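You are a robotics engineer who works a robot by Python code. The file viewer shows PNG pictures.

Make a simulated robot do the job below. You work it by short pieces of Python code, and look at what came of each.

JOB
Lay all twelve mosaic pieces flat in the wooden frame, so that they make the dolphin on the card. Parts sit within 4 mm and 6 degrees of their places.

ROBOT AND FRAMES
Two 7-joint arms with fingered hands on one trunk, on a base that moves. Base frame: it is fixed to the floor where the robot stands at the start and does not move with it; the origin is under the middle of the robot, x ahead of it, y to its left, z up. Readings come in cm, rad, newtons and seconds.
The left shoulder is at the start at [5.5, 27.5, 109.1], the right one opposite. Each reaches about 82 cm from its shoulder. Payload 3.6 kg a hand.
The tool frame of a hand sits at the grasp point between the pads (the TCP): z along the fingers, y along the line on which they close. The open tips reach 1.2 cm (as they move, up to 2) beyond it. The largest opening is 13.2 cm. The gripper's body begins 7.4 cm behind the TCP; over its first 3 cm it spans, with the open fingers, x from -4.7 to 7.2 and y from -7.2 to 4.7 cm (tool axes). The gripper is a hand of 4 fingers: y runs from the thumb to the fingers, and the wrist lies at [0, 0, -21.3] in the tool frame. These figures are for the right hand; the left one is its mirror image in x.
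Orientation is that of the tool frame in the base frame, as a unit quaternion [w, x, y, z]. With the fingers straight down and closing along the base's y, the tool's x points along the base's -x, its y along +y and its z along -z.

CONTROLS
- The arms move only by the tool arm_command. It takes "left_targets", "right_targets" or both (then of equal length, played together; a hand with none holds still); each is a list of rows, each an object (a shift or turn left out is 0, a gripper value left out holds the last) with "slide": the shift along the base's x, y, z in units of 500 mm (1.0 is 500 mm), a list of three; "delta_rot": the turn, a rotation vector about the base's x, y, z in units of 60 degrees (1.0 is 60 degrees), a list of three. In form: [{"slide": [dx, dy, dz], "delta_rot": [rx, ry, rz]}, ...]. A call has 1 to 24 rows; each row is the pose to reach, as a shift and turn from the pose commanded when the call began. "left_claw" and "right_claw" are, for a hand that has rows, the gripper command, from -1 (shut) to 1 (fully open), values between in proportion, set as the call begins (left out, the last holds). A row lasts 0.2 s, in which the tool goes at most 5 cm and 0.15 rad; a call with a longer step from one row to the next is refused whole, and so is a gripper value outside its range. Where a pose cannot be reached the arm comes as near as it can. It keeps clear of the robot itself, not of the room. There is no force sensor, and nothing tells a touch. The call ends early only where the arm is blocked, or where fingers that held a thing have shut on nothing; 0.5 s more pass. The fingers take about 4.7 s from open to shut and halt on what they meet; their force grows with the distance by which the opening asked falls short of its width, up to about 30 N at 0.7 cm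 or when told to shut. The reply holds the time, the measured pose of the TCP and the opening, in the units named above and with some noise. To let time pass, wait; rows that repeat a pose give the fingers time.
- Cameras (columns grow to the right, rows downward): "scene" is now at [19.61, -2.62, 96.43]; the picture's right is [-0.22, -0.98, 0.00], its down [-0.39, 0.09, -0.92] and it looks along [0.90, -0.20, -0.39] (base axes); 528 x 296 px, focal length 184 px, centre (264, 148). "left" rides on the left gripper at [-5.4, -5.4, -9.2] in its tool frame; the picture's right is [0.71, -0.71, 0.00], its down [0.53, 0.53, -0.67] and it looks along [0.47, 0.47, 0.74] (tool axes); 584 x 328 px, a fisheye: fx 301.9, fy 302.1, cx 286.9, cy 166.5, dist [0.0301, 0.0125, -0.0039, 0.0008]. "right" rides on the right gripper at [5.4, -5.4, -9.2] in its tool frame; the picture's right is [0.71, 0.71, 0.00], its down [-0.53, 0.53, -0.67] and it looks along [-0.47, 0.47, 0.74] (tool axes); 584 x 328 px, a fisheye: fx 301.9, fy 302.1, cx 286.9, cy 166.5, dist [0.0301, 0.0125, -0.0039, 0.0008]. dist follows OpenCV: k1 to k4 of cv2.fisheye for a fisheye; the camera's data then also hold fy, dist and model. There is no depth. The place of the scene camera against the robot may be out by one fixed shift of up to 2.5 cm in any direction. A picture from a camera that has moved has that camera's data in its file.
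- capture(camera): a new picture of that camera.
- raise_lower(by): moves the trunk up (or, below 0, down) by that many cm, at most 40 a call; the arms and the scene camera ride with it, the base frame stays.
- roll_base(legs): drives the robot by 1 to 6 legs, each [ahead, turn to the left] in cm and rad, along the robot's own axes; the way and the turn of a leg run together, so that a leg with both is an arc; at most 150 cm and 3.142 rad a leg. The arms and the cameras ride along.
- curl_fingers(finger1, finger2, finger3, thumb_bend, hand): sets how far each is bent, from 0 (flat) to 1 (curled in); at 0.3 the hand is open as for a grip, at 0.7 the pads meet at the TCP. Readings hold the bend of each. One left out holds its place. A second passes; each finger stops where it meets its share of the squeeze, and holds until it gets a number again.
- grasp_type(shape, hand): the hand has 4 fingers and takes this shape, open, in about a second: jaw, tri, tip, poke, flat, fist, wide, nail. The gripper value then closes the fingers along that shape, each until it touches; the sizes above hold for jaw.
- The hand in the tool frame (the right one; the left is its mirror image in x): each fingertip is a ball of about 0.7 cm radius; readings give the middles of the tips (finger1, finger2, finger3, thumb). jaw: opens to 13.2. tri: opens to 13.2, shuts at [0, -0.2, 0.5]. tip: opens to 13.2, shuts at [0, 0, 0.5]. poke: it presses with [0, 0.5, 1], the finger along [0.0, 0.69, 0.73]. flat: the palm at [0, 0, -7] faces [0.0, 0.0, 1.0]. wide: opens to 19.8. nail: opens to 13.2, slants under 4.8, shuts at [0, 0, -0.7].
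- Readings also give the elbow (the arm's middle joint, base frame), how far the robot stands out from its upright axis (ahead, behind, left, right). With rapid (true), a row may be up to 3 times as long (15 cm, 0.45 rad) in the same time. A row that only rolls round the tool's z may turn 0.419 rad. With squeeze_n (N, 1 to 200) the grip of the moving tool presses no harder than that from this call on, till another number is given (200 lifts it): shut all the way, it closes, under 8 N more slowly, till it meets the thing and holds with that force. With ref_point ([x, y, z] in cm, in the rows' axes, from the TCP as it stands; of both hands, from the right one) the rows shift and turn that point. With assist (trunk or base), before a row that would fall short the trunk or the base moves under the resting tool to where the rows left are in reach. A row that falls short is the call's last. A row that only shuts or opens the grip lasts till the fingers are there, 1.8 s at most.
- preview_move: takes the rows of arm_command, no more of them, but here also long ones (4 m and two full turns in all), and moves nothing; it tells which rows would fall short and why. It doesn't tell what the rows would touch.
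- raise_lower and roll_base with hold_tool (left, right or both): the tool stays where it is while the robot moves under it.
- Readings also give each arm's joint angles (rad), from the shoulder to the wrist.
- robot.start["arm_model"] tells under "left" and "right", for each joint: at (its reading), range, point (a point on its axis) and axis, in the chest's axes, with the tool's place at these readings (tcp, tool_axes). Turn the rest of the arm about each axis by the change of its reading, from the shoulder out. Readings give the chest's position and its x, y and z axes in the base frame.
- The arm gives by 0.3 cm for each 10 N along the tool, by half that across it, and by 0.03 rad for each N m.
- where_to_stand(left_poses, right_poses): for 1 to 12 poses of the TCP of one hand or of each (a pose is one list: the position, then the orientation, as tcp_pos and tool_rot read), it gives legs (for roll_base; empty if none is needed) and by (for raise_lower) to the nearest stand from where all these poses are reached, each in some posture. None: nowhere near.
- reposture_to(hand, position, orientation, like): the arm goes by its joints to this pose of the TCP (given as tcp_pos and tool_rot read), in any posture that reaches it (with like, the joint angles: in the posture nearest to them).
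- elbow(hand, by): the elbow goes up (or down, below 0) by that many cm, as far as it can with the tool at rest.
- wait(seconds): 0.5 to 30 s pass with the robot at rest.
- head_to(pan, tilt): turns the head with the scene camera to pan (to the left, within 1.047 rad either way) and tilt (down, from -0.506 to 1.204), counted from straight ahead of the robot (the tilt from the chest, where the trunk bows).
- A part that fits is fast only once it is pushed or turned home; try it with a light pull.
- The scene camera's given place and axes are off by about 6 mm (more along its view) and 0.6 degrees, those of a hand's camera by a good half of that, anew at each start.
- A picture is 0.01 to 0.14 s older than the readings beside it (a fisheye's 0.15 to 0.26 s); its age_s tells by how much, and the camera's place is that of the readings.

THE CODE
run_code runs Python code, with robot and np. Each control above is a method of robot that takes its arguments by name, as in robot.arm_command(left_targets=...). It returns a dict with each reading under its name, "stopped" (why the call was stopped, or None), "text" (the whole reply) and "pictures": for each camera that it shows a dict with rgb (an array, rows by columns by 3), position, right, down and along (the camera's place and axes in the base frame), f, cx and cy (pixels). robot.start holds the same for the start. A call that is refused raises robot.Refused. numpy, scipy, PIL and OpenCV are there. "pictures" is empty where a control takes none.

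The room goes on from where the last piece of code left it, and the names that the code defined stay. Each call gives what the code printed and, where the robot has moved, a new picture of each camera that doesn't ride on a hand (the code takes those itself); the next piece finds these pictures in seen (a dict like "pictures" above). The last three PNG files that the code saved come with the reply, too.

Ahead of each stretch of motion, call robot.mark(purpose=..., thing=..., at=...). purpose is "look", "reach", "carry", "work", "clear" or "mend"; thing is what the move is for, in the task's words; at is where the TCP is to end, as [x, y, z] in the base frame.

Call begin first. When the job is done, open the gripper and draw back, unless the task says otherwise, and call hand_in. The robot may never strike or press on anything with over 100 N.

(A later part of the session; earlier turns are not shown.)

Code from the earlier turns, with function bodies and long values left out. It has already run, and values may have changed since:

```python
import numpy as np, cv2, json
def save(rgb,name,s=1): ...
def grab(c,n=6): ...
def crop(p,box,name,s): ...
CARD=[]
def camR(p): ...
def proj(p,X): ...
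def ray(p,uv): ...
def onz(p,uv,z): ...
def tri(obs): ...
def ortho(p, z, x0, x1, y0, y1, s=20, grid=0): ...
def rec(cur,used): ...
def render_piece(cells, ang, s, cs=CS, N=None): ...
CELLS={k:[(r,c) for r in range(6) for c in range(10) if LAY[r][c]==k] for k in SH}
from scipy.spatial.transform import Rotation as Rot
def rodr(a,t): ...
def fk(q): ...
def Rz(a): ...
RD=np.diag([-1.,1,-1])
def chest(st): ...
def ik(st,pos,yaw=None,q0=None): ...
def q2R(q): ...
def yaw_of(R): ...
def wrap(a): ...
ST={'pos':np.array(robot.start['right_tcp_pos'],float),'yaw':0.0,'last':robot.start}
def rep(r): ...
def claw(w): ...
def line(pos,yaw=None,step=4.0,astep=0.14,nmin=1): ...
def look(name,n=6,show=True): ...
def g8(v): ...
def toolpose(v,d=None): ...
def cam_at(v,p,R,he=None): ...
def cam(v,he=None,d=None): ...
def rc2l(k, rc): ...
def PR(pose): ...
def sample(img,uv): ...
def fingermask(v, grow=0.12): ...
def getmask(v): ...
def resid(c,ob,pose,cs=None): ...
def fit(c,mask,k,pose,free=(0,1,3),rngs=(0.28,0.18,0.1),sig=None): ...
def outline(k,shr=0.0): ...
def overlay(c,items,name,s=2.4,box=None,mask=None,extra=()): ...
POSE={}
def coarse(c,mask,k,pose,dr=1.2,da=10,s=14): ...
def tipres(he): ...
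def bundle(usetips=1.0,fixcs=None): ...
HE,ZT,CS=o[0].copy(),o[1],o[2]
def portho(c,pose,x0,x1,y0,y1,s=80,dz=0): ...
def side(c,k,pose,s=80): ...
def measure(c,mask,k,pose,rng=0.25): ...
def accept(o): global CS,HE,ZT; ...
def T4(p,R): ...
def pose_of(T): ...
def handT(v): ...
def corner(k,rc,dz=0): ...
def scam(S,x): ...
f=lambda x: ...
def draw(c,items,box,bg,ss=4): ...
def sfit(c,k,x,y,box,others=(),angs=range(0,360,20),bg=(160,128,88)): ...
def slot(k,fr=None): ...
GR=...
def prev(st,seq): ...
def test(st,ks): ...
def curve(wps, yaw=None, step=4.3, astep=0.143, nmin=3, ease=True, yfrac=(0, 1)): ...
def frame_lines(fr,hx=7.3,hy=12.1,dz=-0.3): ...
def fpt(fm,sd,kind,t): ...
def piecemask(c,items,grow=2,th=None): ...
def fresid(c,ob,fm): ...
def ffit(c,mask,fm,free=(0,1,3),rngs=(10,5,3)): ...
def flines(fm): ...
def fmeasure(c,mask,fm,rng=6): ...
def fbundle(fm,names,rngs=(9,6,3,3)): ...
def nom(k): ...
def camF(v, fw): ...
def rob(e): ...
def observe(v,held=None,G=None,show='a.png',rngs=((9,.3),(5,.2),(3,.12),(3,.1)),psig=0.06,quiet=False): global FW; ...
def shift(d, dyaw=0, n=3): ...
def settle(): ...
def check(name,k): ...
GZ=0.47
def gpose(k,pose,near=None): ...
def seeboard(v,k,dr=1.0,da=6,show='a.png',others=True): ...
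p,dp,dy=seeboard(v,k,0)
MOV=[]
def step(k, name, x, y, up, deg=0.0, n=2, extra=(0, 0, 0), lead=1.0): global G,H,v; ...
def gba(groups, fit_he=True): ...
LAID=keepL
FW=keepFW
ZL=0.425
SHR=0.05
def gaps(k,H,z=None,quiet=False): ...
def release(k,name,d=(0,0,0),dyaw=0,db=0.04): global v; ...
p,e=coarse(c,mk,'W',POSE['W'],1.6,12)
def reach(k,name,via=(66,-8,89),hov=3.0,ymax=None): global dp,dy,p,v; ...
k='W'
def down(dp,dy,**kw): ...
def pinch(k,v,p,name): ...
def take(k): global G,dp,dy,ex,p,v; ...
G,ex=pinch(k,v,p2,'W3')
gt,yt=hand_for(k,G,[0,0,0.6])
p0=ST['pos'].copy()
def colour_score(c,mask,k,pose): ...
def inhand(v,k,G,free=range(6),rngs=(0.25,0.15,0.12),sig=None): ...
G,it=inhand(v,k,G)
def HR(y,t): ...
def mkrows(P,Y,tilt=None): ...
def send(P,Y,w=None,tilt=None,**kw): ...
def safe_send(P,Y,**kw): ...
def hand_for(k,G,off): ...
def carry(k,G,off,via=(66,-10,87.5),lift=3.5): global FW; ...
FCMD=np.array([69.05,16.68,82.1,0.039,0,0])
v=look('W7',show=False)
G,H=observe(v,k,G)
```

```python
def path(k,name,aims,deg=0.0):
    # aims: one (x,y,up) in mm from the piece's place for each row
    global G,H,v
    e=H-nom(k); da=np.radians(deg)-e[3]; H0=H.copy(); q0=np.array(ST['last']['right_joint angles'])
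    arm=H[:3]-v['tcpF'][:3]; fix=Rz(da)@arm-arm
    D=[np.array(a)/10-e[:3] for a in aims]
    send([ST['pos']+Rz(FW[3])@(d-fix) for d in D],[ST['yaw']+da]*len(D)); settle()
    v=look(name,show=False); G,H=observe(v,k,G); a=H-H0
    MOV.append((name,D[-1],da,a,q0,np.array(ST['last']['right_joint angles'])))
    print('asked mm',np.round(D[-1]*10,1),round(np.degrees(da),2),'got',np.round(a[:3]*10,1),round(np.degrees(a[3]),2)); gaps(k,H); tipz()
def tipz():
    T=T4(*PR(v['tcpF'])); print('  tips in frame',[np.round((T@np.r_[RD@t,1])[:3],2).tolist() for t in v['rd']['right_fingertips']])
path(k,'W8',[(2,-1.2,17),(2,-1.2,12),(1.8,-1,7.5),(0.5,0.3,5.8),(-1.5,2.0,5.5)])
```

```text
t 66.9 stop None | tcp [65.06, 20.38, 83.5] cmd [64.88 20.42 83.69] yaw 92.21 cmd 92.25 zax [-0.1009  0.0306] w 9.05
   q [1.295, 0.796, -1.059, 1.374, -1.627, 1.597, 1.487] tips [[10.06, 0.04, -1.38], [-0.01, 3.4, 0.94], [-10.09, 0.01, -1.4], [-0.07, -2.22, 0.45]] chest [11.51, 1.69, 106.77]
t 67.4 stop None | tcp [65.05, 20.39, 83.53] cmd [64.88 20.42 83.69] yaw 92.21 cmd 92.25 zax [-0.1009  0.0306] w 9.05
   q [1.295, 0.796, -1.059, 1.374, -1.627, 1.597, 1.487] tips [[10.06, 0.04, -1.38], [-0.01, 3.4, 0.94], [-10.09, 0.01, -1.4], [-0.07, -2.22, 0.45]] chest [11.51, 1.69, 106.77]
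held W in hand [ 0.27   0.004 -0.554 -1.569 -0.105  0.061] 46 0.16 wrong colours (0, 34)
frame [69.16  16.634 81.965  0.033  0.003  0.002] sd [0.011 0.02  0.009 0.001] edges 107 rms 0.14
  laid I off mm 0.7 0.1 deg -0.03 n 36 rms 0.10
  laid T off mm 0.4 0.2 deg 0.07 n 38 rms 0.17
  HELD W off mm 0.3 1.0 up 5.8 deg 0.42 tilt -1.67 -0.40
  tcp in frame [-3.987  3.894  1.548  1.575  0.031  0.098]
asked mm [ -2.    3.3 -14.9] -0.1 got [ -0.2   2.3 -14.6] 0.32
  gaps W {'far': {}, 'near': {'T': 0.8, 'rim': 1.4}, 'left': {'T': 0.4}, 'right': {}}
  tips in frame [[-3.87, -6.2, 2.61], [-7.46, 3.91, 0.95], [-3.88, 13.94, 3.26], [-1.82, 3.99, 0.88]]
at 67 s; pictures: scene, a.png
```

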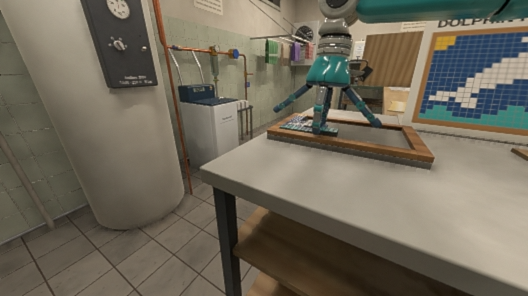

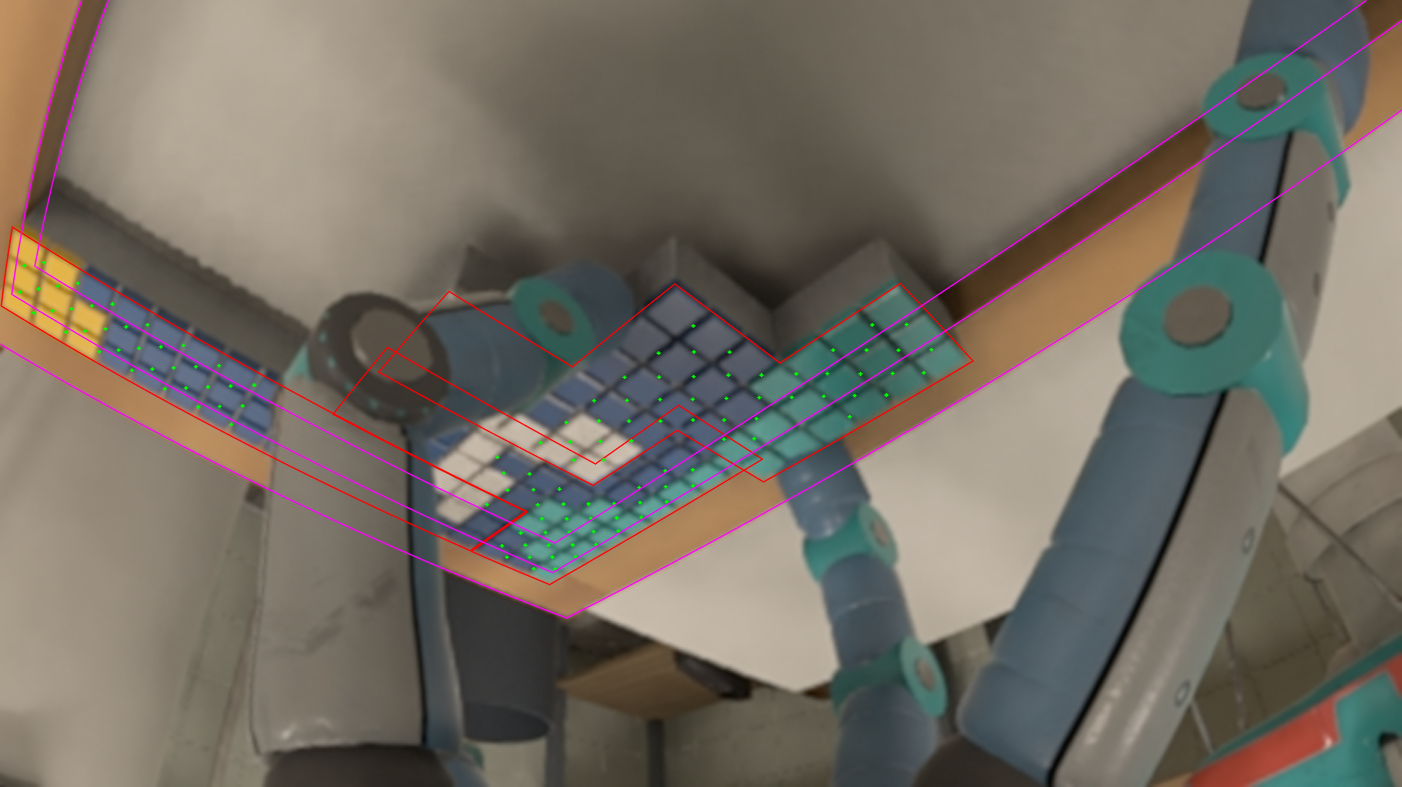

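```python
path(k,'W9',[(-0.6,0.7,5.6),(-1.3,0.7,5.4)],deg=0.42)
```

```text
t 68.1 stop None | tcp [64.89, 20.19, 83.62] cmd [64.72 20.38 83.65] yaw 92.21 cmd 92.25 zax [-0.098   0.0307] w 9.05
   q [1.295, 0.799, -1.058, 1.384, -1.627, 1.597, 1.496] tips [[10.06, 0.04, -1.38], [-0.01, 3.4, 0.94], [-10.09, 0.01, -1.4], [0.02, -2.15, 0.44]] chest [11.53, 1.71, 106.77]
t 68.6 stop None | tcp [64.88, 20.19, 83.62] cmd [64.72 20.38 83.65] yaw 92.20 cmd 92.25 zax [-0.098   0.0279] w 9.05
   q [1.295, 0.799, -1.058, 1.384, -1.627, 1.597, 1.496] tips [[10.06, 0.04, -1.38], [-0.01, 3.4, 0.94], [-10.09, 0.01, -1.4], [0.02, -2.15, 0.44]] chest [11.58, 1.66, 106.84]
held W in hand [ 0.297 -0.024 -0.56  -1.572 -0.109  0.079] 46 0.15 wrong colours (0, 32)
frame [69.144 16.449 82.005  0.033 -0.001 -0.   ] sd [0.012 0.02  0.009 0.001] edges 106 rms 0.11
  laid I off mm 0.7 0.1 deg 0.11 n 38 rms 0.10
  laid T off mm -0.1 0.3 deg 0.02 n 37 rms 0.21
  HELD W off mm -0.9 1.1 up 6.4 deg 0.27 tilt -2.70 -0.68
  tcp in frame [-4.138  3.879  1.618  1.575  0.032  0.097]
asked mm [-1.6 -0.3 -0.4] -0.0 got [-1.2  0.1  0.6] -0.16
  gaps W {'far': {}, 'near': {'T': 0.2, 'rim': 0.2}, 'left': {'T': 0.6}, 'right': {}}
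  tips in frame [[-4.02, -6.22, 2.67], [-7.61, 3.9, 1.01], [-4.03, 13.92, 3.34], [-2.04, 3.88, 0.97]]
at 69 s; pictures: scene, a.png
```

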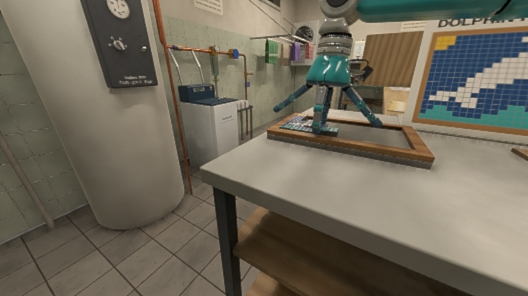

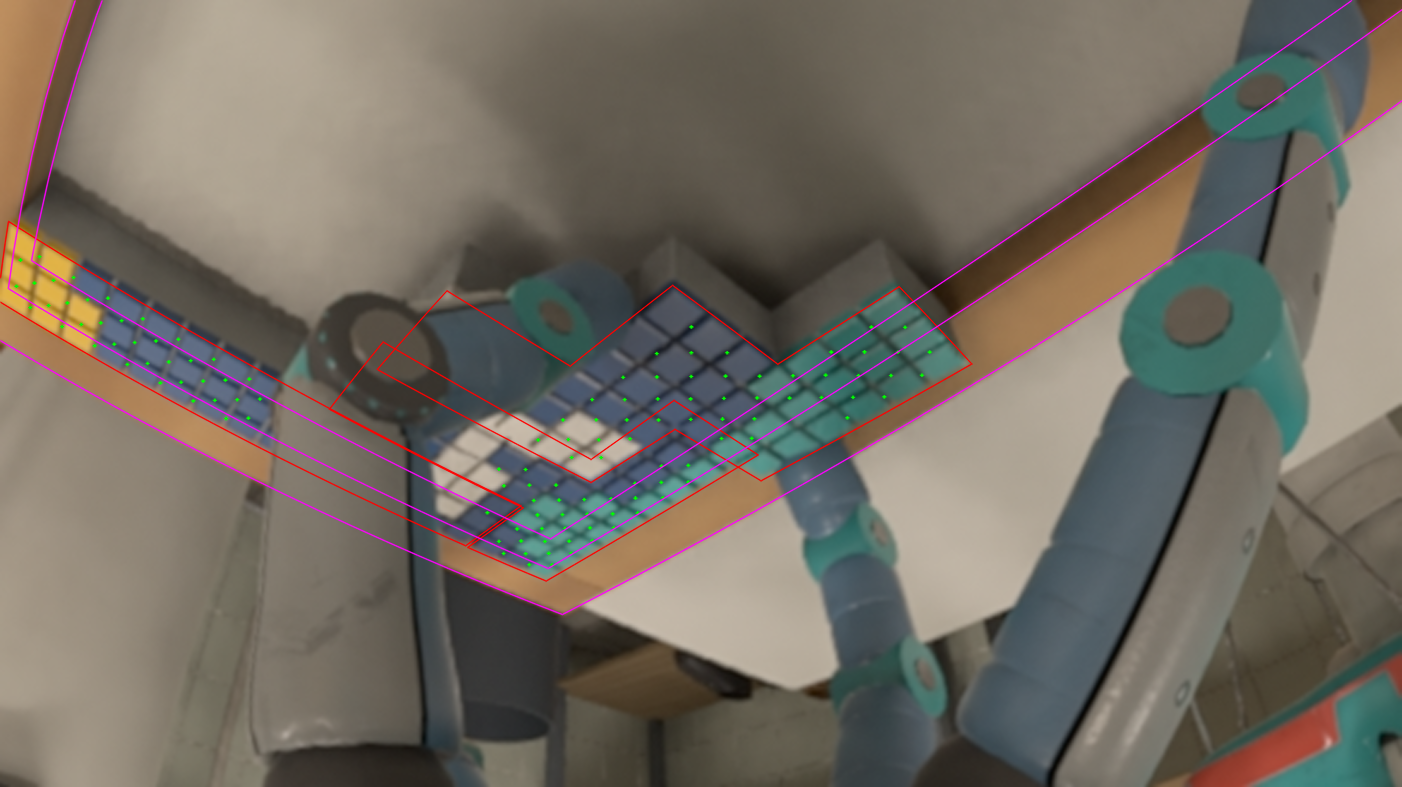

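```python
def release(k,name,d=(0,0,0),dyaw=0,db=(0.04,0.04)):
    global v
    if np.any(d) or dyaw:
        P,Y=shift(np.array(d)/10,np.radians(dyaw),2); send(P,Y)
    robot.mark(purpose='clear',thing='mosaic piece '+k,at=[float(a) for a in ST['pos']])
    b=ST['last']['right_bend']; kw={}
    if db[0]: kw['finger2']=b[1]-db[0]
    if db[1]: kw['thumb_bend']=b[3]-db[1]
    r=robot.curl_fingers(hand='right',**kw); rep(r)
    LAID[k]=np.r_[H[:2]+np.array(d[:2])/10,ZL,H[3]+np.radians(dyaw),0,0]
    v=check(name,k); gaps(k,LAID[k])
release(k,'W10',db=(0.04,0))
```

```text
t 69.8 stop None | tcp [64.82, 20.17, 83.59] cmd [64.72 20.38 83.65] yaw 92.36 cmd 92.25 zax [-0.1008  0.0277] w 9.11
   q [1.295, 0.799, -1.058, 1.386, -1.625, 1.597, 1.496] tips [[10.06, 0.04, -1.38], [0.04, 4.6, 0.69], [-10.09, 0.01, -1.4], [0.03, -2.57, 0.48]] chest [11.54, 1.65, 106.84]
frame [69.184 16.446 81.95   0.036 -0.001  0.001] sd [0.01  0.019 0.008 0.001] edges 111 rms 0.15
  laid I off mm 0.7 0.0 deg 0.06 n 36 rms 0.10
  laid T off mm -0.2 0.2 deg 0.02 n 54 rms 0.17
  laid W off mm -0.9 0.2 deg -0.16 n 53 rms 0.15
  tcp in frame [-4.23   3.876  1.638  1.575  0.032  0.099]
  free fit W off mm -0.6 0.1 up 0.3 deg -0.14 tilt -0.18 -0.23 52 0.14
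  gaps W {'far': {}, 'near': {'T': 0.3, 'rim': 0.0}, 'left': {'T': 0.9}, 'right': {}}
at 70 s; pictures: scene, a.png
```

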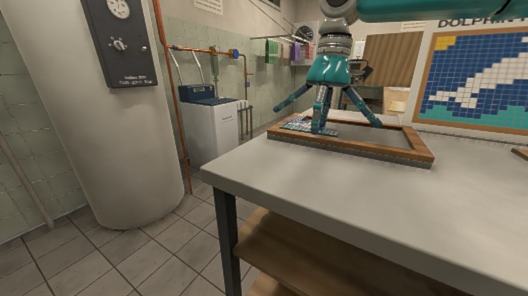

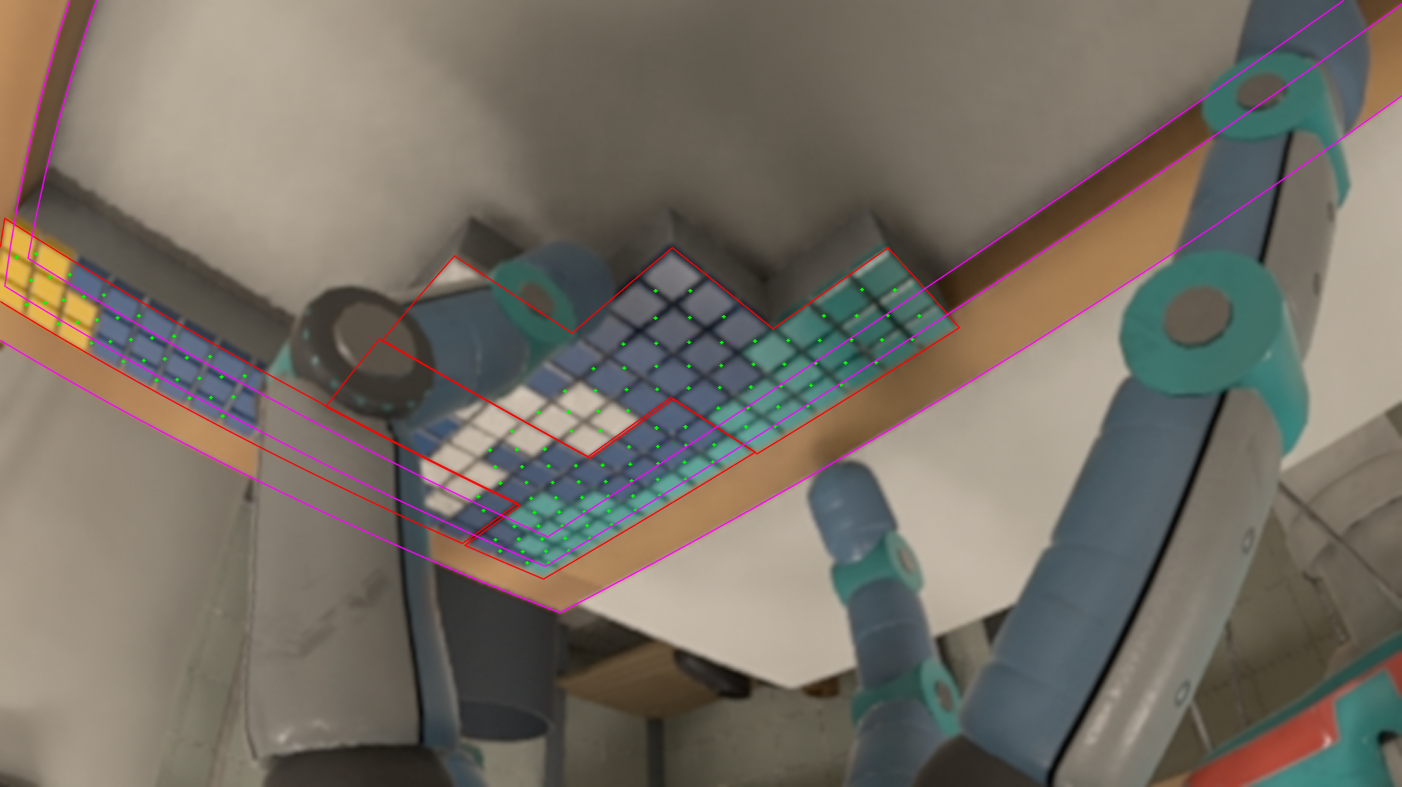

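```python
GR['P']=((1.3,2),180,2); k='P'
def seqtest(k,via=(66,-14,88)):
    a,ya=gpose(k,POSE[k]); b,yb=gpose(k,pose_of(T4(*PR(FCMD))@T4(*PR(nom(k))))); up=np.array([0,0,4])
    seq=[(via,(ya+ST['yaw'])/2),(a+up,ya),(a,ya),(a+up,ya),(via,(ya+yb)/2),(b+up,yb),(b,yb)]
    print(k,robot.preview_move(right_targets=mkrows([np.array(s[0],float) for s in seq],[s[1] for s in seq],(0,0)))['text'].split('\n')[0])
seqtest('P',(67,-22,88))
def reach(k,name,via=(66,-8,89),hov=3.0):
    global v,p,dp,dy
    g,y=gpose(k,POSE[k])
    robot.mark(purpose='reach',thing='mosaic piece '+k,at=[float(a) for a in g])
    y=ST['yaw']+np.clip(y-ST['yaw'],-3.3,3.3)
    P,Y=curve([ST['pos']+[-0.2,-0.4,5],via,g+[0,0,hov+2],g+[0,0,hov]],y,astep=0.147,step=4.8); print(len(P))
    r=safe_send(P,Y,w=GR[k][2]*CS+0.95,tilt=(0,0)); settle()
    v=look(name,show=False); p,dp,dy=seeboard(v,k,1.3,7)
reach(k,'P1',via=(68,-24,88.5))
```

```text
P every row is in reach
21
Traceback (most recent call last):
  File "code63", line 16, in <module>
    reach(k,'P1',via=(68,-24,88.5))
    ~~~~~^^^^^^^^^^^^^^^^^^^^^^^^^^
  File "code63", line 14, in reach
    r=safe_send(P,Y,w=GR[k][2]*CS+0.95,tilt=(0,0)); settle()
  File "code58", line 34, in safe_send
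    if 'every row is in reach' not in t: raise RuntimeError(t)
                                         ^^^^^^^^^^^^^^^^^^^^^
RuntimeError: right hand would fall short: row 15, 16, 17, 18, 19, 20, 21 (row 15: joint 2 at its end (1 is at the shoulder); short by 2.5 cm and 0.035 rad; another posture of the arm reaches the last pose; with assist the robot looks for a place from which the rows are in reach)
right fingertips at the last pose, as now bent (base frame): [[60.1, -58.7, 86.8], [49.8, -62.7, 84.7], [39.9, -57.6, 86.9], [50.1, -55.6, 84.9]]
at 70 s; pictures: scene
```

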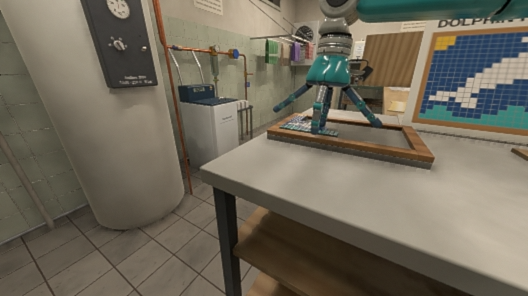

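```python
def pv(P,Y,by=0,tilt=(0,0)):
    return robot.preview_move(right_targets=mkrows([np.array(p_,float)-[0,0,by] for p_ in P],Y,tilt))['text'].split('\n')[0][:170]
g,y=gpose('P',POSE['P']); b,yb=gpose('P',pose_of(T4(*PR(FCMD))@T4(*PR(nom('P')))))
for by in (0,5,8):
    for via in ((68,-24,88),(70,-40,87.5),(68,-50,87)):
        P,Y=curve([ST['pos']+[-0.2,-0.4,5],via,g+[0,0,4],g+[0,0,3]],y,astep=0.147,step=4.8)
        P2=P[1::2]+[g]+[g+[0,0,3]]+P[-4:2:-2]+[b]; Y2=Y[1::2]+[y]*(len(P2)-len(P[1::2]))
        print(by,via,len(P),pv(P,Y,by) if len(P)<=24 else '','||',pv(P2,Y2,by))
```

```text
0 (68, -24, 88) 21 right hand would fall short: row 15, 16, 17, 18, 19, 20 (row 15: joint 2 at its end (1 is at the shoulder); short by 0.8 cm and 0.017 rad; another posture of the arm reac || right hand would fall short: row 8, 9, 10, 14, 15, 16 (row 8: joint 2 at its end (1 is at the shoulder); short by 4.1 cm and 0.07 rad; another posture of the arm reaches 
0 (70, -40, 87.5) 22 every row is in reach || right hand would fall short: row 22 (row 22: joint 1, 2 at its end (1 is at the shoulder); short by 19.8 cm and 0.0 rad; another posture of the arm reaches the last pose;
0 (68, -50, 87) 22 every row is in reach || right hand would fall short: row 22 (row 22: joint 1, 2 at its end (1 is at the shoulder); short by 19.9 cm and 0.0 rad; another posture of the arm reaches the last pose;
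5 (68, -24, 88) 21 every row is in reach || every row is in reach
5 (70, -40, 87.5) 22 every row is in reach || every row is in reach
5 (68, -50, 87) 22 every row is in reach || every row is in reach
8 (68, -24, 88) 21 every row is in reach || right hand would fall short: row 20, 21 (row 20: joint 1, 2 at its end (1 is at the shoulder); short by 7.8 cm and 0.0 rad; another posture of the arm reaches the last po
8 (70, -40, 87.5) 22 every row is in reach || every row is in reach
8 (68, -50, 87) 22 every row is in reach || every row is in reach
at 70 s; pictures: scene
```

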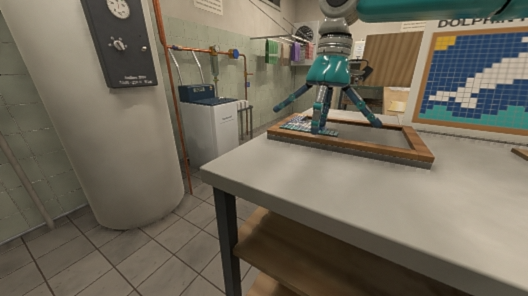

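```python
robot.mark(purpose='clear',thing='mosaic piece W',at=[64.8,20.2,90.6])
b0=np.array(ST['last']['right_tcp_pos'])
r=robot.raise_lower(by=7); ST['pos']=ST['pos']+np.array(r['right_tcp_pos'])-b0; rep(r); print(r['chest axes'],r['robot x, y, heading'])
def reach(k,name,via=((66,-8,89),),hov=3.0,rise=5,go=True):
    global v,p,dp,dy
    g,y=gpose(k,POSE[k]); y=ST['yaw']+np.clip(y-ST['yaw'],-3.3,3.3)
    P,Y=curve(([ST['pos']+[-0.2,-0.4,rise]] if rise else [])+list(via)+[g+[0,0,hov+1.5],g+[0,0,hov]],y,astep=0.147,step=4.8)
    b,yb=gpose(k,pose_of(T4(*PR(FCMD))@T4(*PR(nom(k))))); back=P[-4:2:-2]+[b+[0,0,3],b]
    t=pv(P[1::2]+[g,g+[0,0,3]]+back,Y[1::2]+[y,y]+list(np.linspace(y,yb,len(back)))); print(len(P),'there and back:',t)
    if not go or 'every row' not in t: return
    robot.mark(purpose='reach',thing='mosaic piece '+k,at=[float(a) for a in g])
    r=safe_send(P,Y,w=GR[k][2]*CS+0.95,tilt=(0,0)); settle()
    v=look(name,show=False); p,dp,dy=seeboard(v,k,1.3,7)
reach(k,'P1',via=((71,-10,89),(70,-42,88)),rise=0)
```

```text
t 71.2 stop None | tcp [64.87, 20.45, 90.34] cmd [64.77 20.66 90.4 ] yaw 92.36 cmd 92.25 zax [-0.1022  0.0262] w 9.12
   q [1.302, 0.785, -1.124, 1.34, -1.588, 1.56, 1.471] tips [[10.06, 0.04, -1.38], [0.03, 4.41, 0.65], [-10.09, 0.01, -1.4], [0.03, -2.57, 0.48]] chest [10.93, 1.11, 113.8]
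[[0.7523, 0.6579, -0.0331], [-0.6583, 0.7527, 0.0001], [0.025, 0.0217, 0.9995]] [10.13, 0.81, 0.72]
22 there and back: every row is in reach
t 76.5 stop None | tcp [49.92, -58.47, 85.76] cmd [ 49.94 -58.01  85.48] yaw 176.68 cmd 176.82 zax [-0.0042 -0.0059] w 5.7
   q [0.923, 2.416, -2.41, 1.646, -0.435, 0.583, -2.337] tips [[9.72, -0.05, -1.02], [0.02, 3.6, 0.6], [-9.66, 0.03, -1.08], [0.0, -3.52, 0.51]] chest [10.84, 1.17, 113.63]
t 77.0 stop None | tcp [49.94, -58.47, 85.77] cmd [ 49.94 -58.01  85.48] yaw 176.68 cmd 176.82 zax [-0.0042 -0.0059] w 5.7
   q [0.923, 2.416, -2.41, 1.646, -0.435, 0.583, -2.337] tips [[9.72, -0.05, -1.02], [0.02, 3.6, 0.6], [-9.66, 0.03, -1.08], [0.0, -3.52, 0.51]] chest [10.85, 1.18, 113.63]
board P was [ 49.95 -57.77  82.01   6.23] now [ 49.618 -56.604  82.035   6.331] 47 0.27
  to go [-0.31  1.63 -3.26] 6.08
at 77 s; pictures: scene, a.png
```

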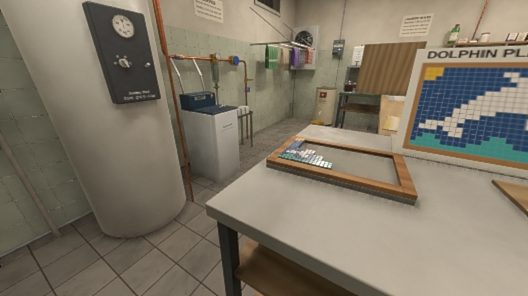

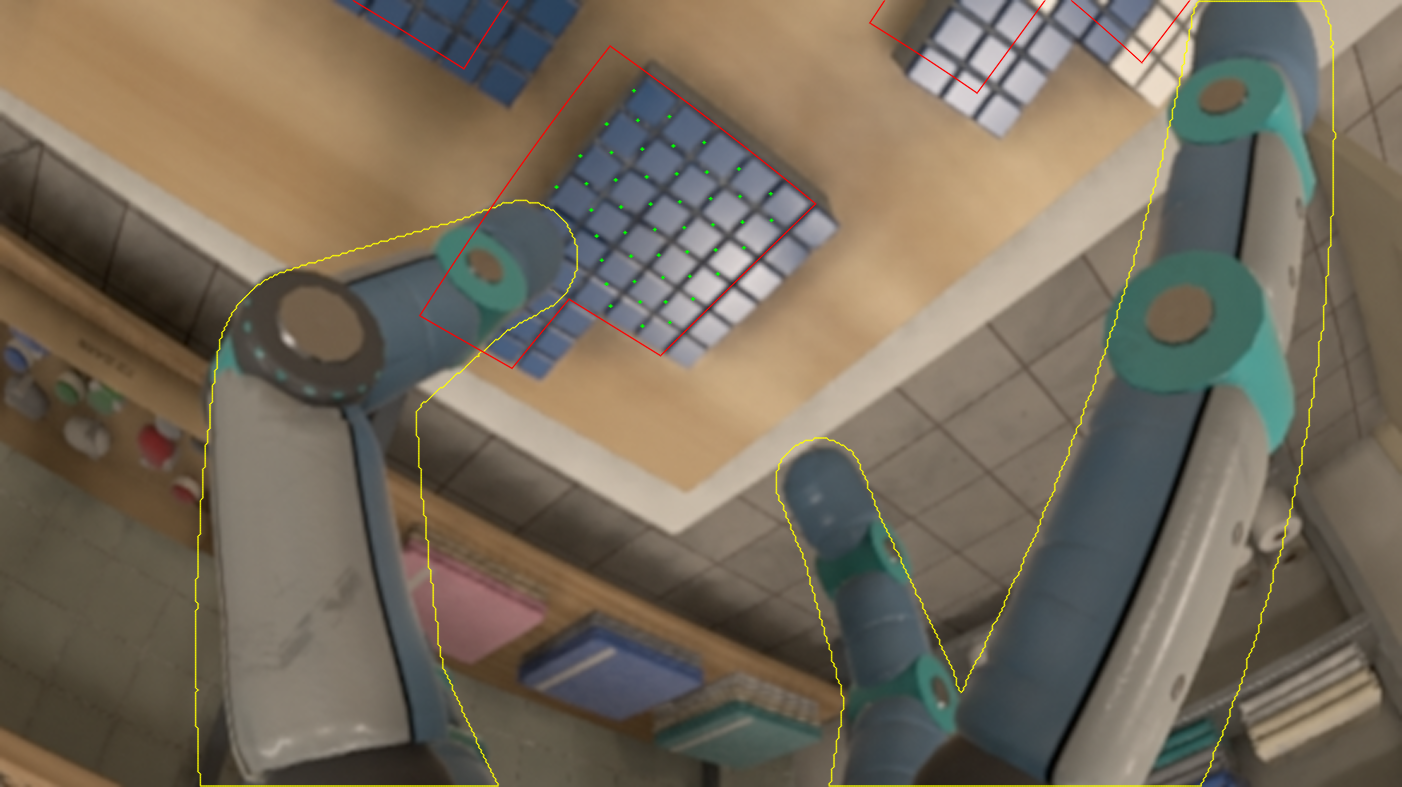

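```python
def cls(q):
    return 'Y' if q[0]-q[2]>85 and q[1]-q[2]>65 else 'G' if q[1]-q[0]>14 and q[1]-q[0]>0.72*(q[2]-q[0]) else '.' if q[2]-q[0]>14 else 'W' if q.min()>115 and q[0]-q[2]<25 else '?'
def colour_score(c,mask,k,pose):
    p,R=PR(pose); tl=np.array([(r*3+i,cc*3+j) for r,cc in CELLS[k] for i in range(3) for j in range(3)])
    uv=proj(c,(rc2l(k,(tl+.5)/3)*CS)@R.T+p); u=np.round(uv).astype(int); ok=(u.min(1)>=0)&(u[:,0]<584)&(u[:,1]<328); ok[ok]&=~mask[u[ok,1],u[ok,0]]
    col=sample(c['rgb'],uv)/[1,.92,.84]; bad=0
    for (i,j),q in zip(tl[ok],col[ok]):
        cl=cls(q); bad+=cl!=CARD[i][j] and not (cl!='?' and q.min()>150)
    return int(bad),int(ok.sum())
def fit2(c,mk,k,p,**kw):
    p,ob,sd=fit(c,mk,k,p,**kw); sc=colour_score(c,mk,k,p)
    if sc[0]>0:
        b_=min([(colour_score(c,mk,k,q)[0],q) for q in (p+np.r_[PR(p)[1]@[a,b,0],0,0,0] for a in(0,-.8,.8) for b in(0,-.8,.8))],key=lambda t:t[0])
        if b_[0]<sc[0]-1: p,ob,sd=fit(c,mk,k,b_[1],**kw); sc=colour_score(c,mk,k,p); print('  (fit moved by a tile)')
    return p,ob,sd,sc
def seeboard(v,k,dr=1.0,da=6,show='a.png',others=True):
    c=cam(v); mk=getmask(v); items=[]
    p,e=coarse(c,mk,k,POSE[k],dr,da) if dr else (POSE[k],0)
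    p,ob,sd,sc=fit2(c,mk,k,p,free=(0,1,2,3),rngs=(0.28,0.2,0.12,0.1),sig=[1,1,.5,1,1,1]); print('board',k,'was',np.round(POSE[k][:4],2),'now',np.round(p[:4],3),len(ob),round(sd,2),'wrong colours',sc); items.append((k,p,ob))
    if others: items+=[(j,POSE[j],None) for j in POSE if j!=k and j not in LAID and np.linalg.norm(POSE[j][:2]-p[:2])<20]
    g,y=gpose(k,p,ST['yaw']); tp=pose_of(handT(v)); dp=g-tp[:3]; dy=wrap(y-tp[3]); print('  to go',np.round(dp,2),round(np.degrees(dy),2))
    v['board']=(k,p,ob); w=GR[k][2]*CS/2+1.17; a=np.linspace(0,6.3,20)
    ex_=[g-[0,0,GZ]+Rz(y)@[0,s*w,0]+0.8*np.stack([np.cos(a),np.sin(a),0*a],-1) for s in(-1,1)]
    if show: overlay({**c,'rgb':255*(np.clip(c['rgb'],0,255)/255)**0.8},items,show,2.4,None,None,ex_)
    return p,dp,dy
p,dp,dy=seeboard(v,k,1.3,7)
```

```text
(fit moved by a tile)
board P was [ 49.95 -57.77  82.01   6.23] now [ 49.652 -57.405  82.024   6.331] 59 0.2 wrong colours (0, 38)
  to go [-0.28  0.82 -3.28] 6.05
at 77 s; pictures: a.png
```

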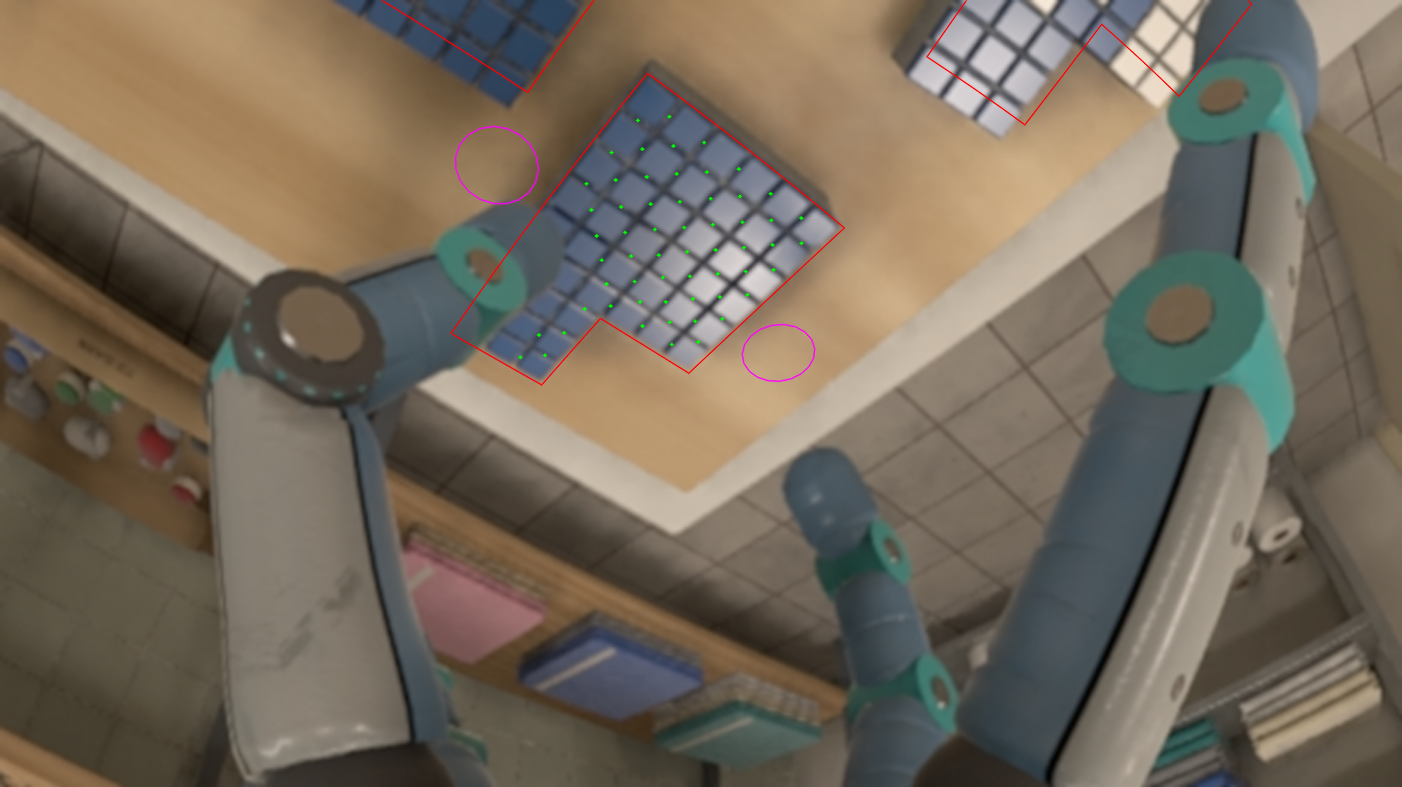

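```python
for j in 'ZY': POSE[j]=POSE[j]+[-0.45,0,0,0,0,0]
def pinch(k,v,p,name):
    b={1:0.635,2:0.563,3:0.49}[GR[k][2]]
    G0=np.linalg.inv(handT(v))@T4(*PR(p))
    r=robot.curl_fingers(finger1=0.0,finger3=0.0,finger2=b+0.05,thumb_bend=b,hand='right'); rep(r)
    r=robot.wait(seconds=0.5); rep(r)
    t=r['right_fingertips']; ex=t[1][1]-t[3][1]-GR[k][2]*CS+2*SHR; print('tip gap minus width %.2f'%ex,r['right_bend'])
    gl=G0@np.r_[rc2l(k,GR[k][0])*CS,1]; G0[1,3]+=(t[1][1]+t[3][1])/2+0.08-gl[1]
    v=look(name,show=False); G,it=inhand(v,k,G0,rngs=(0.3,0.2,0.12,0.1)); overlay(cam(v),[it],'b.png',2.4); return G,ex
def take(k,bias=(0,0,-0.08),sq=20):
    global v,p,dp,dy,G,ex
    POSE[k]=p; down(dp+bias,dy,squeeze_n=sq); settle()
    v=look(k+'2',show=False); p,dp,dy=seeboard(v,k,0,others=False); POSE[k]=p
    dl=Rz(-ST['yaw'])@dp; print('  left over, hand axes',np.round(dl,2))
    if abs(dl[0])>0.27 or abs(dl[1])>0.35 or not -0.12<dp[2]<0.15: print('NOT PINCHED'); return False
    G,ex=pinch(k,v,p,k+'3'); return True
take(k,(-0.05,0,-0.08))
```

```text
t 78.3 stop None | tcp [49.55, -57.5, 82.38] cmd [ 49.61 -57.18  82.13] yaw -176.91 cmd 182.87 zax [-0.0038 -0.0061] w 5.7
   q [1.047, 2.368, -2.548, 1.653, -0.454, 0.492, -2.426] tips [[9.72, -0.05, -1.02], [0.02, 3.6, 0.6], [-9.66, 0.03, -1.08], [0.0, -3.52, 0.51]] chest [10.84, 1.18, 113.63]
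t 78.8 stop None | tcp [49.54, -57.51, 82.4] cmd [ 49.61 -57.18  82.13] yaw -177.02 cmd 182.87 zax [-0.0038 -0.0061] w 5.7
   q [1.047, 2.368, -2.548, 1.655, -0.454, 0.492, -2.426] tips [[9.72, -0.05, -1.02], [0.02, 3.6, 0.6], [-9.66, 0.03, -1.08], [0.0, -3.52, 0.51]] chest [10.85, 1.18, 113.63]
board P was [ 49.65 -57.41  82.02   6.33] now [ 49.667 -57.363  82.178   6.333] 73 0.19 wrong colours (0, 45)
  to go [ 0.14 -0.09  0.25] -0.14
  left over, hand axes [-0.13  0.1   0.25]
NOT PINCHED
at 79 s; pictures: scene, a.png
```

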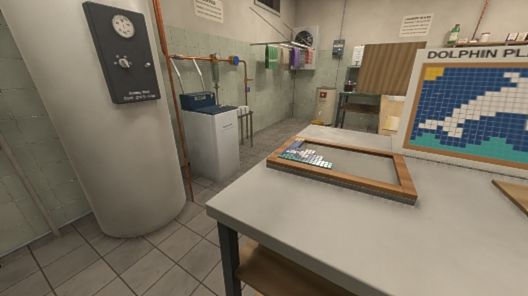

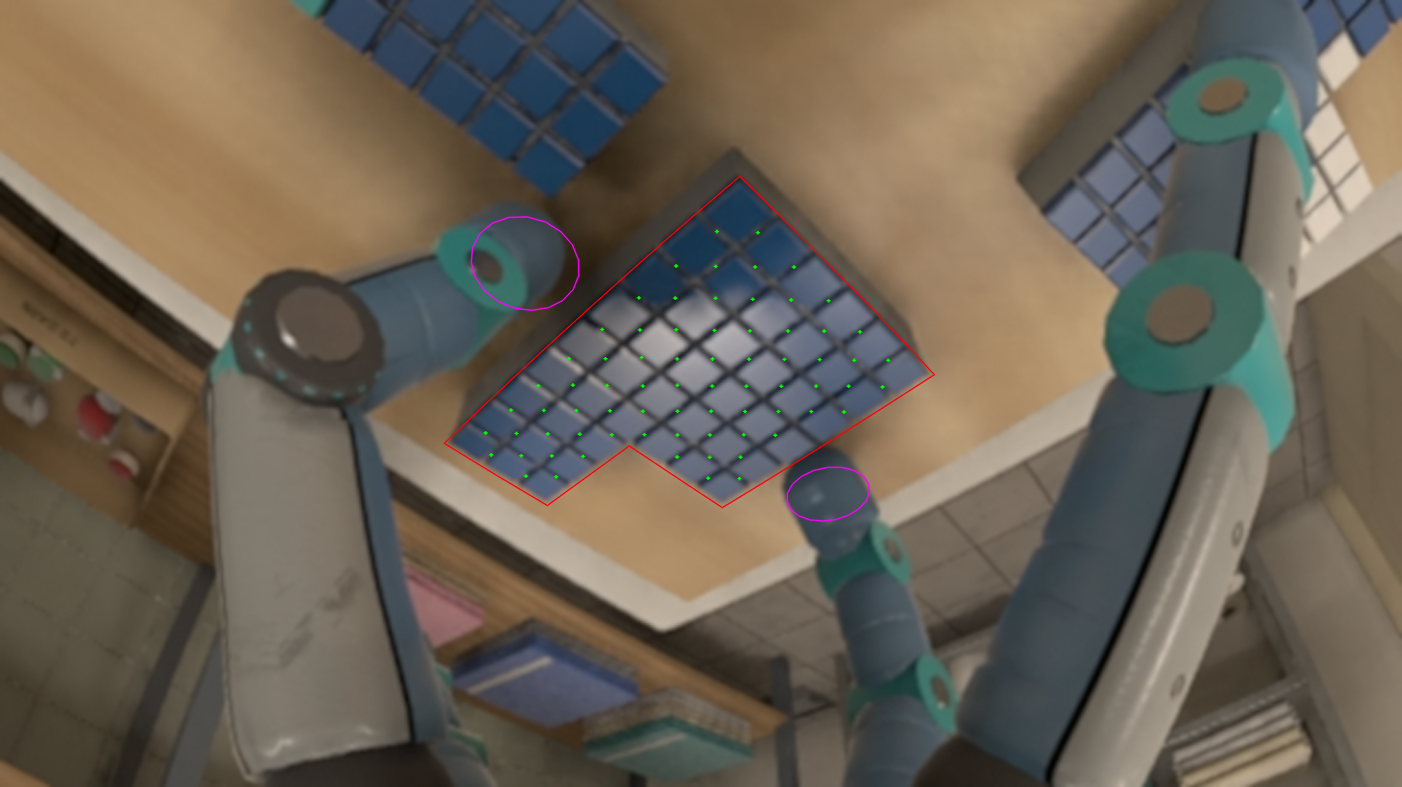

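```python
def retake(k,d):
    global v,p,dp,dy,G,ex
    send([ST['pos']+np.array(d)*0.6,ST['pos']+d],[ST['yaw']]*2); settle()
    v=look(k+'2b',show=False); p,dp,dy=seeboard(v,k,0,others=False); POSE[k]=p
    dl=Rz(-ST['yaw'])@dp; print('  left over, hand axes',np.round(dl,2))
    if abs(dl[0])>0.27 or abs(dl[1])>0.35 or not -0.12<dp[2]<0.15: print('NOT PINCHED'); return False
    G,ex=pinch(k,v,p,k+'3'); return True
retake(k,np.array([0.1,-0.06,0.31]))
```

```text
t 79.5 stop None | tcp [49.68, -57.62, 82.68] cmd [ 49.71 -57.24  82.44] yaw -177.02 cmd 182.87 zax [-0.0058 -0.0062] w 5.7
   q [1.035, 2.372, -2.531, 1.653, -0.457, 0.503, -2.423] tips [[9.72, -0.05, -1.02], [0.02, 3.6, 0.6], [-9.66, 0.03, -1.08], [0.0, -3.52, 0.51]] chest [10.84, 1.18, 113.63]
t 80.0 stop None | tcp [49.69, -57.63, 82.68] cmd [ 49.71 -57.24  82.44] yaw -177.02 cmd 182.87 zax [-0.0038 -0.0061] w 5.7
   q [1.035, 2.372, -2.531, 1.651, -0.457, 0.503, -2.423] tips [[9.72, -0.05, -1.02], [0.02, 3.6, 0.6], [-9.66, 0.03, -1.08], [0.0, -3.52, 0.51]] chest [10.84, 1.18, 113.63]
board P was [ 49.67 -57.36  82.18   6.33] now [ 49.702 -57.37   82.088   6.334] 75 0.22 wrong colours (0, 45)
  to go [ 0.02  0.02 -0.12] -0.05
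  left over, hand axes [-0.03 -0.02 -0.12]
NOT PINCHED
at 80 s; pictures: scene, a.png
```

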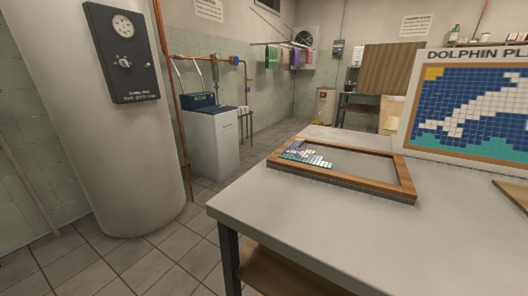

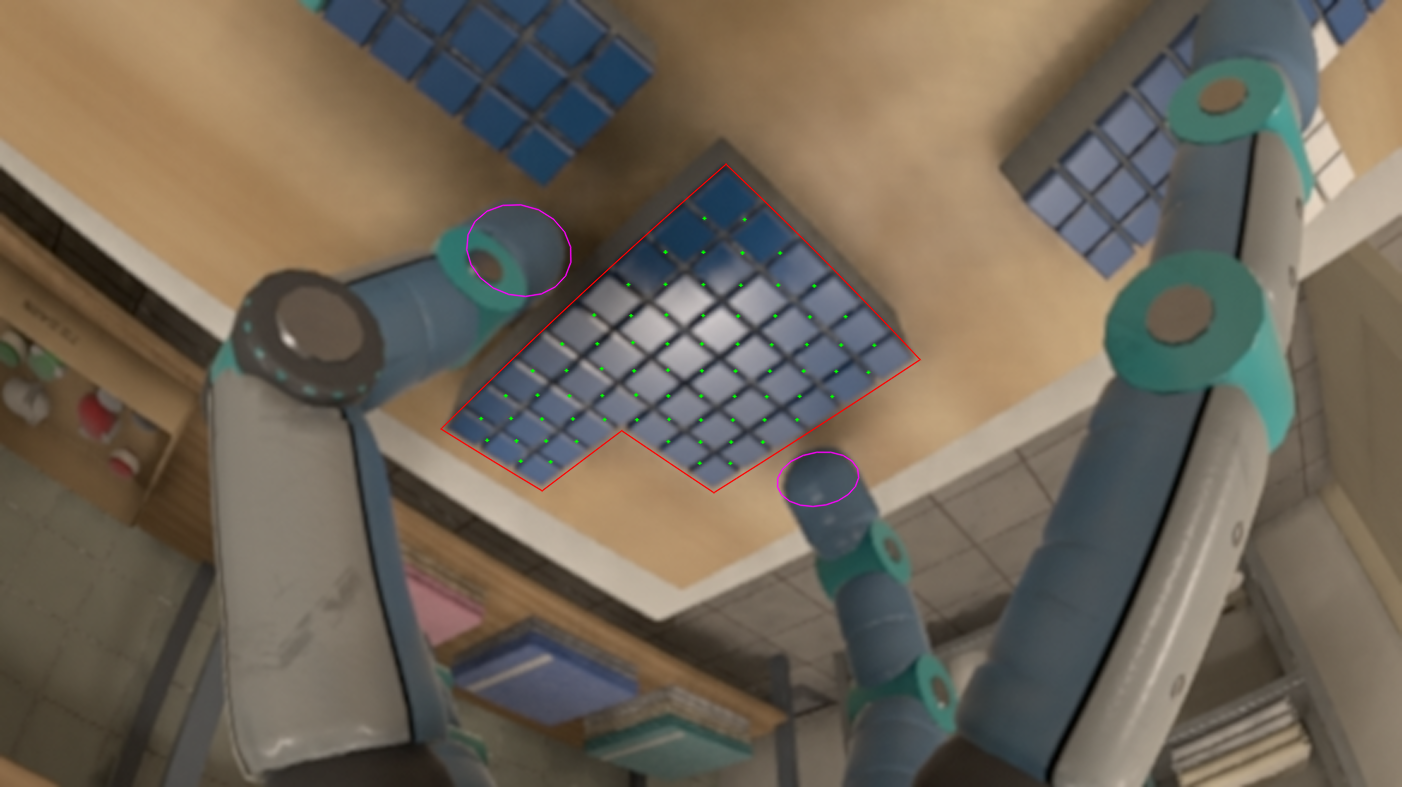

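```python
G,ex=pinch(k,v,p,'P3')
```

```text
t 81.3 stop None | tcp [49.7, -57.62, 82.67] cmd [ 49.71 -57.24  82.44] yaw -177.02 cmd 182.87 zax [-0.0038 -0.0061] w 8.99
   q [1.035, 2.372, -2.531, 1.651, -0.456, 0.503, -2.423] tips [[9.81, 0.05, -1.23], [-0.02, 2.37, 0.63], [-9.89, 0.01, -1.23], [0.03, -3.11, 0.62]] chest [10.85, 1.17, 113.63]
t 81.8 stop None | tcp [49.7, -57.61, 82.65] cmd [ 49.71 -57.24  82.44] yaw -177.02 cmd 182.87 zax [-0.0038 -0.0061] w 8.94
   q [1.035, 2.372, -2.532, 1.653, -0.456, 0.501, -2.423] tips [[9.81, 0.05, -1.23], [-0.07, 2.4, 0.56], [-9.89, 0.01, -1.23], [-0.12, -3.07, 0.49]] chest [10.85, 1.17, 113.63]
tip gap minus width 0.77 [0.0, 0.59, 0.0, 0.55]
held P in hand [-0.01  -0.515 -0.511  3.14  -0.005 -0.01 ] 63 0.19 wrong colours (0, 42)
at 82 s; pictures: scene, b.png
```

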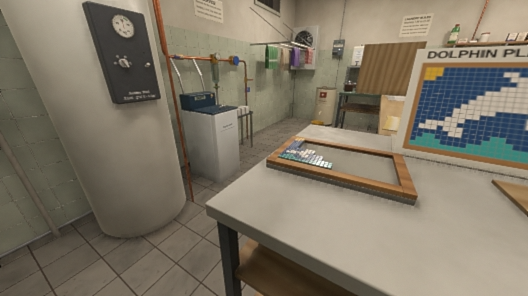

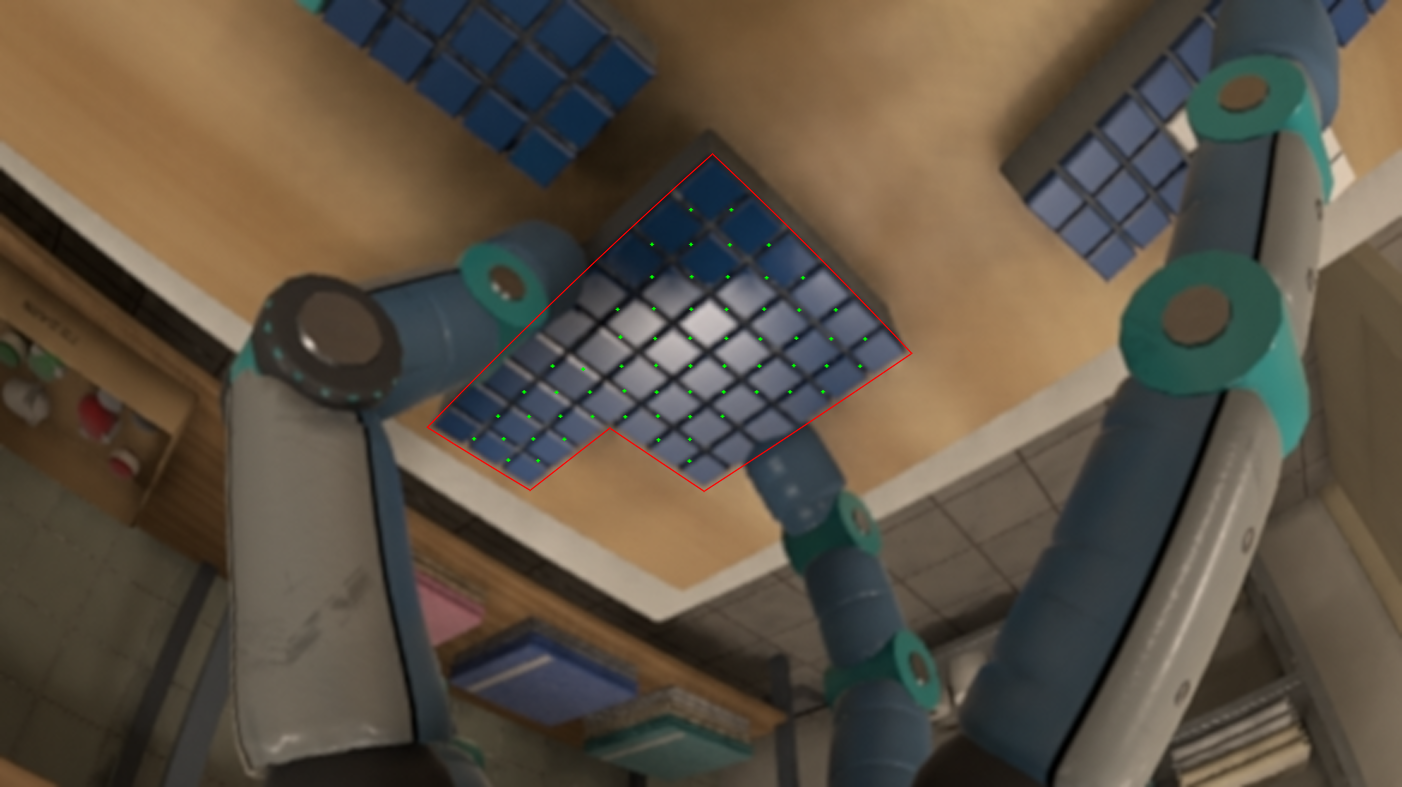

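```python
def carry(k,G,off,via=((66,-10,87.5),),lift=4,level=True):
    global FW
    if not level: G=T4(*PR(pose_of(G)[:4]))
    g,y,t=hand_for(k,G,off); p0=ST['pos']
    robot.mark(purpose='carry',thing='mosaic piece '+k,at=[float(a) for a in g-[0,0,off[2]-0.9]])
    P,Y=curve([p0+[0,0,lift]]+list(via)+[g+[0,-2.5,2.0],g],y,astep=0.147,step=4.9)
    if len(P)<24: P=[p0+[0,0,0.5]]+P; Y=[ST['yaw']]+Y
    print(len(P),np.round(np.array(P[:4])-p0,2).tolist())
    r=safe_send(P,Y,tilt=t); settle(); FW=np.array([69.2,16.45,82.0,0.036,0,0]); return r
carry(k,G,[0,-0.2,2.1],via=((68,-42,87),(72,-10,87.5)),level=False)
v=look('P4',show=False); G,H=observe(v,k,G); gaps(k,H);
```

```text
23 [[0.0, 0.0, 0.5], [0.06, 0.05, 1.41], [1.9, 1.58, 3.11], [5.44, 4.54, 4.0]]
t 87.3 stop None | tcp [73.0, 23.09, 85.31] cmd [72.86 23.56 85.14] yaw -177.48 cmd 182.35 zax [-0.002  0.002] w 8.94
   q [1.307, 0.534, -1.08, 0.763, -1.798, 1.504, -0.447] tips [[9.81, 0.05, -1.23], [-0.07, 2.4, 0.56], [-9.89, 0.01, -1.23], [-0.12, -3.07, 0.49]] chest [10.94, 1.26, 113.74]
t 87.8 stop None | tcp [72.99, 23.08, 85.31] cmd [72.86 23.56 85.14] yaw -177.48 cmd 182.35 zax [-0.002  0.002] w 8.94
   q [1.307, 0.534, -1.08, 0.761, -1.798, 1.504, -0.447] tips [[9.81, 0.05, -1.23], [-0.07, 2.4, 0.56], [-9.89, 0.01, -1.23], [-0.12, -3.07, 0.49]] chest [10.94, 1.27, 113.74]
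held P in hand [ 0.018 -0.498 -0.539  3.137  0.001 -0.014] 63 0.17 wrong colours (0, 42)
frame [69.199 16.235 82.101  0.037  0.001 -0.003] sd [0.005 0.004 0.011 0.001] edges 177 rms 0.10
  laid I off mm 1.1 0.5 deg -0.34 n 29 rms 0.16
  laid T off mm 0.2 1.1 deg -0.82 n 7 rms 0.22
  laid W off mm -0.8 1.0 deg -0.38 n 54 rms 0.15
  HELD P off mm -0.5 -2.4 up 22.3 deg 0.10 tilt -0.05 1.04
  tcp in frame [ 4.052  6.703  3.19  -3.135  0.001  0.005]
  gaps P {'far': {'rim': 1.7}, 'near': {'T': -0.1}, 'left': {'I': 3.6}, 'right': {}}
at 88 s; pictures: scene, a.png
```

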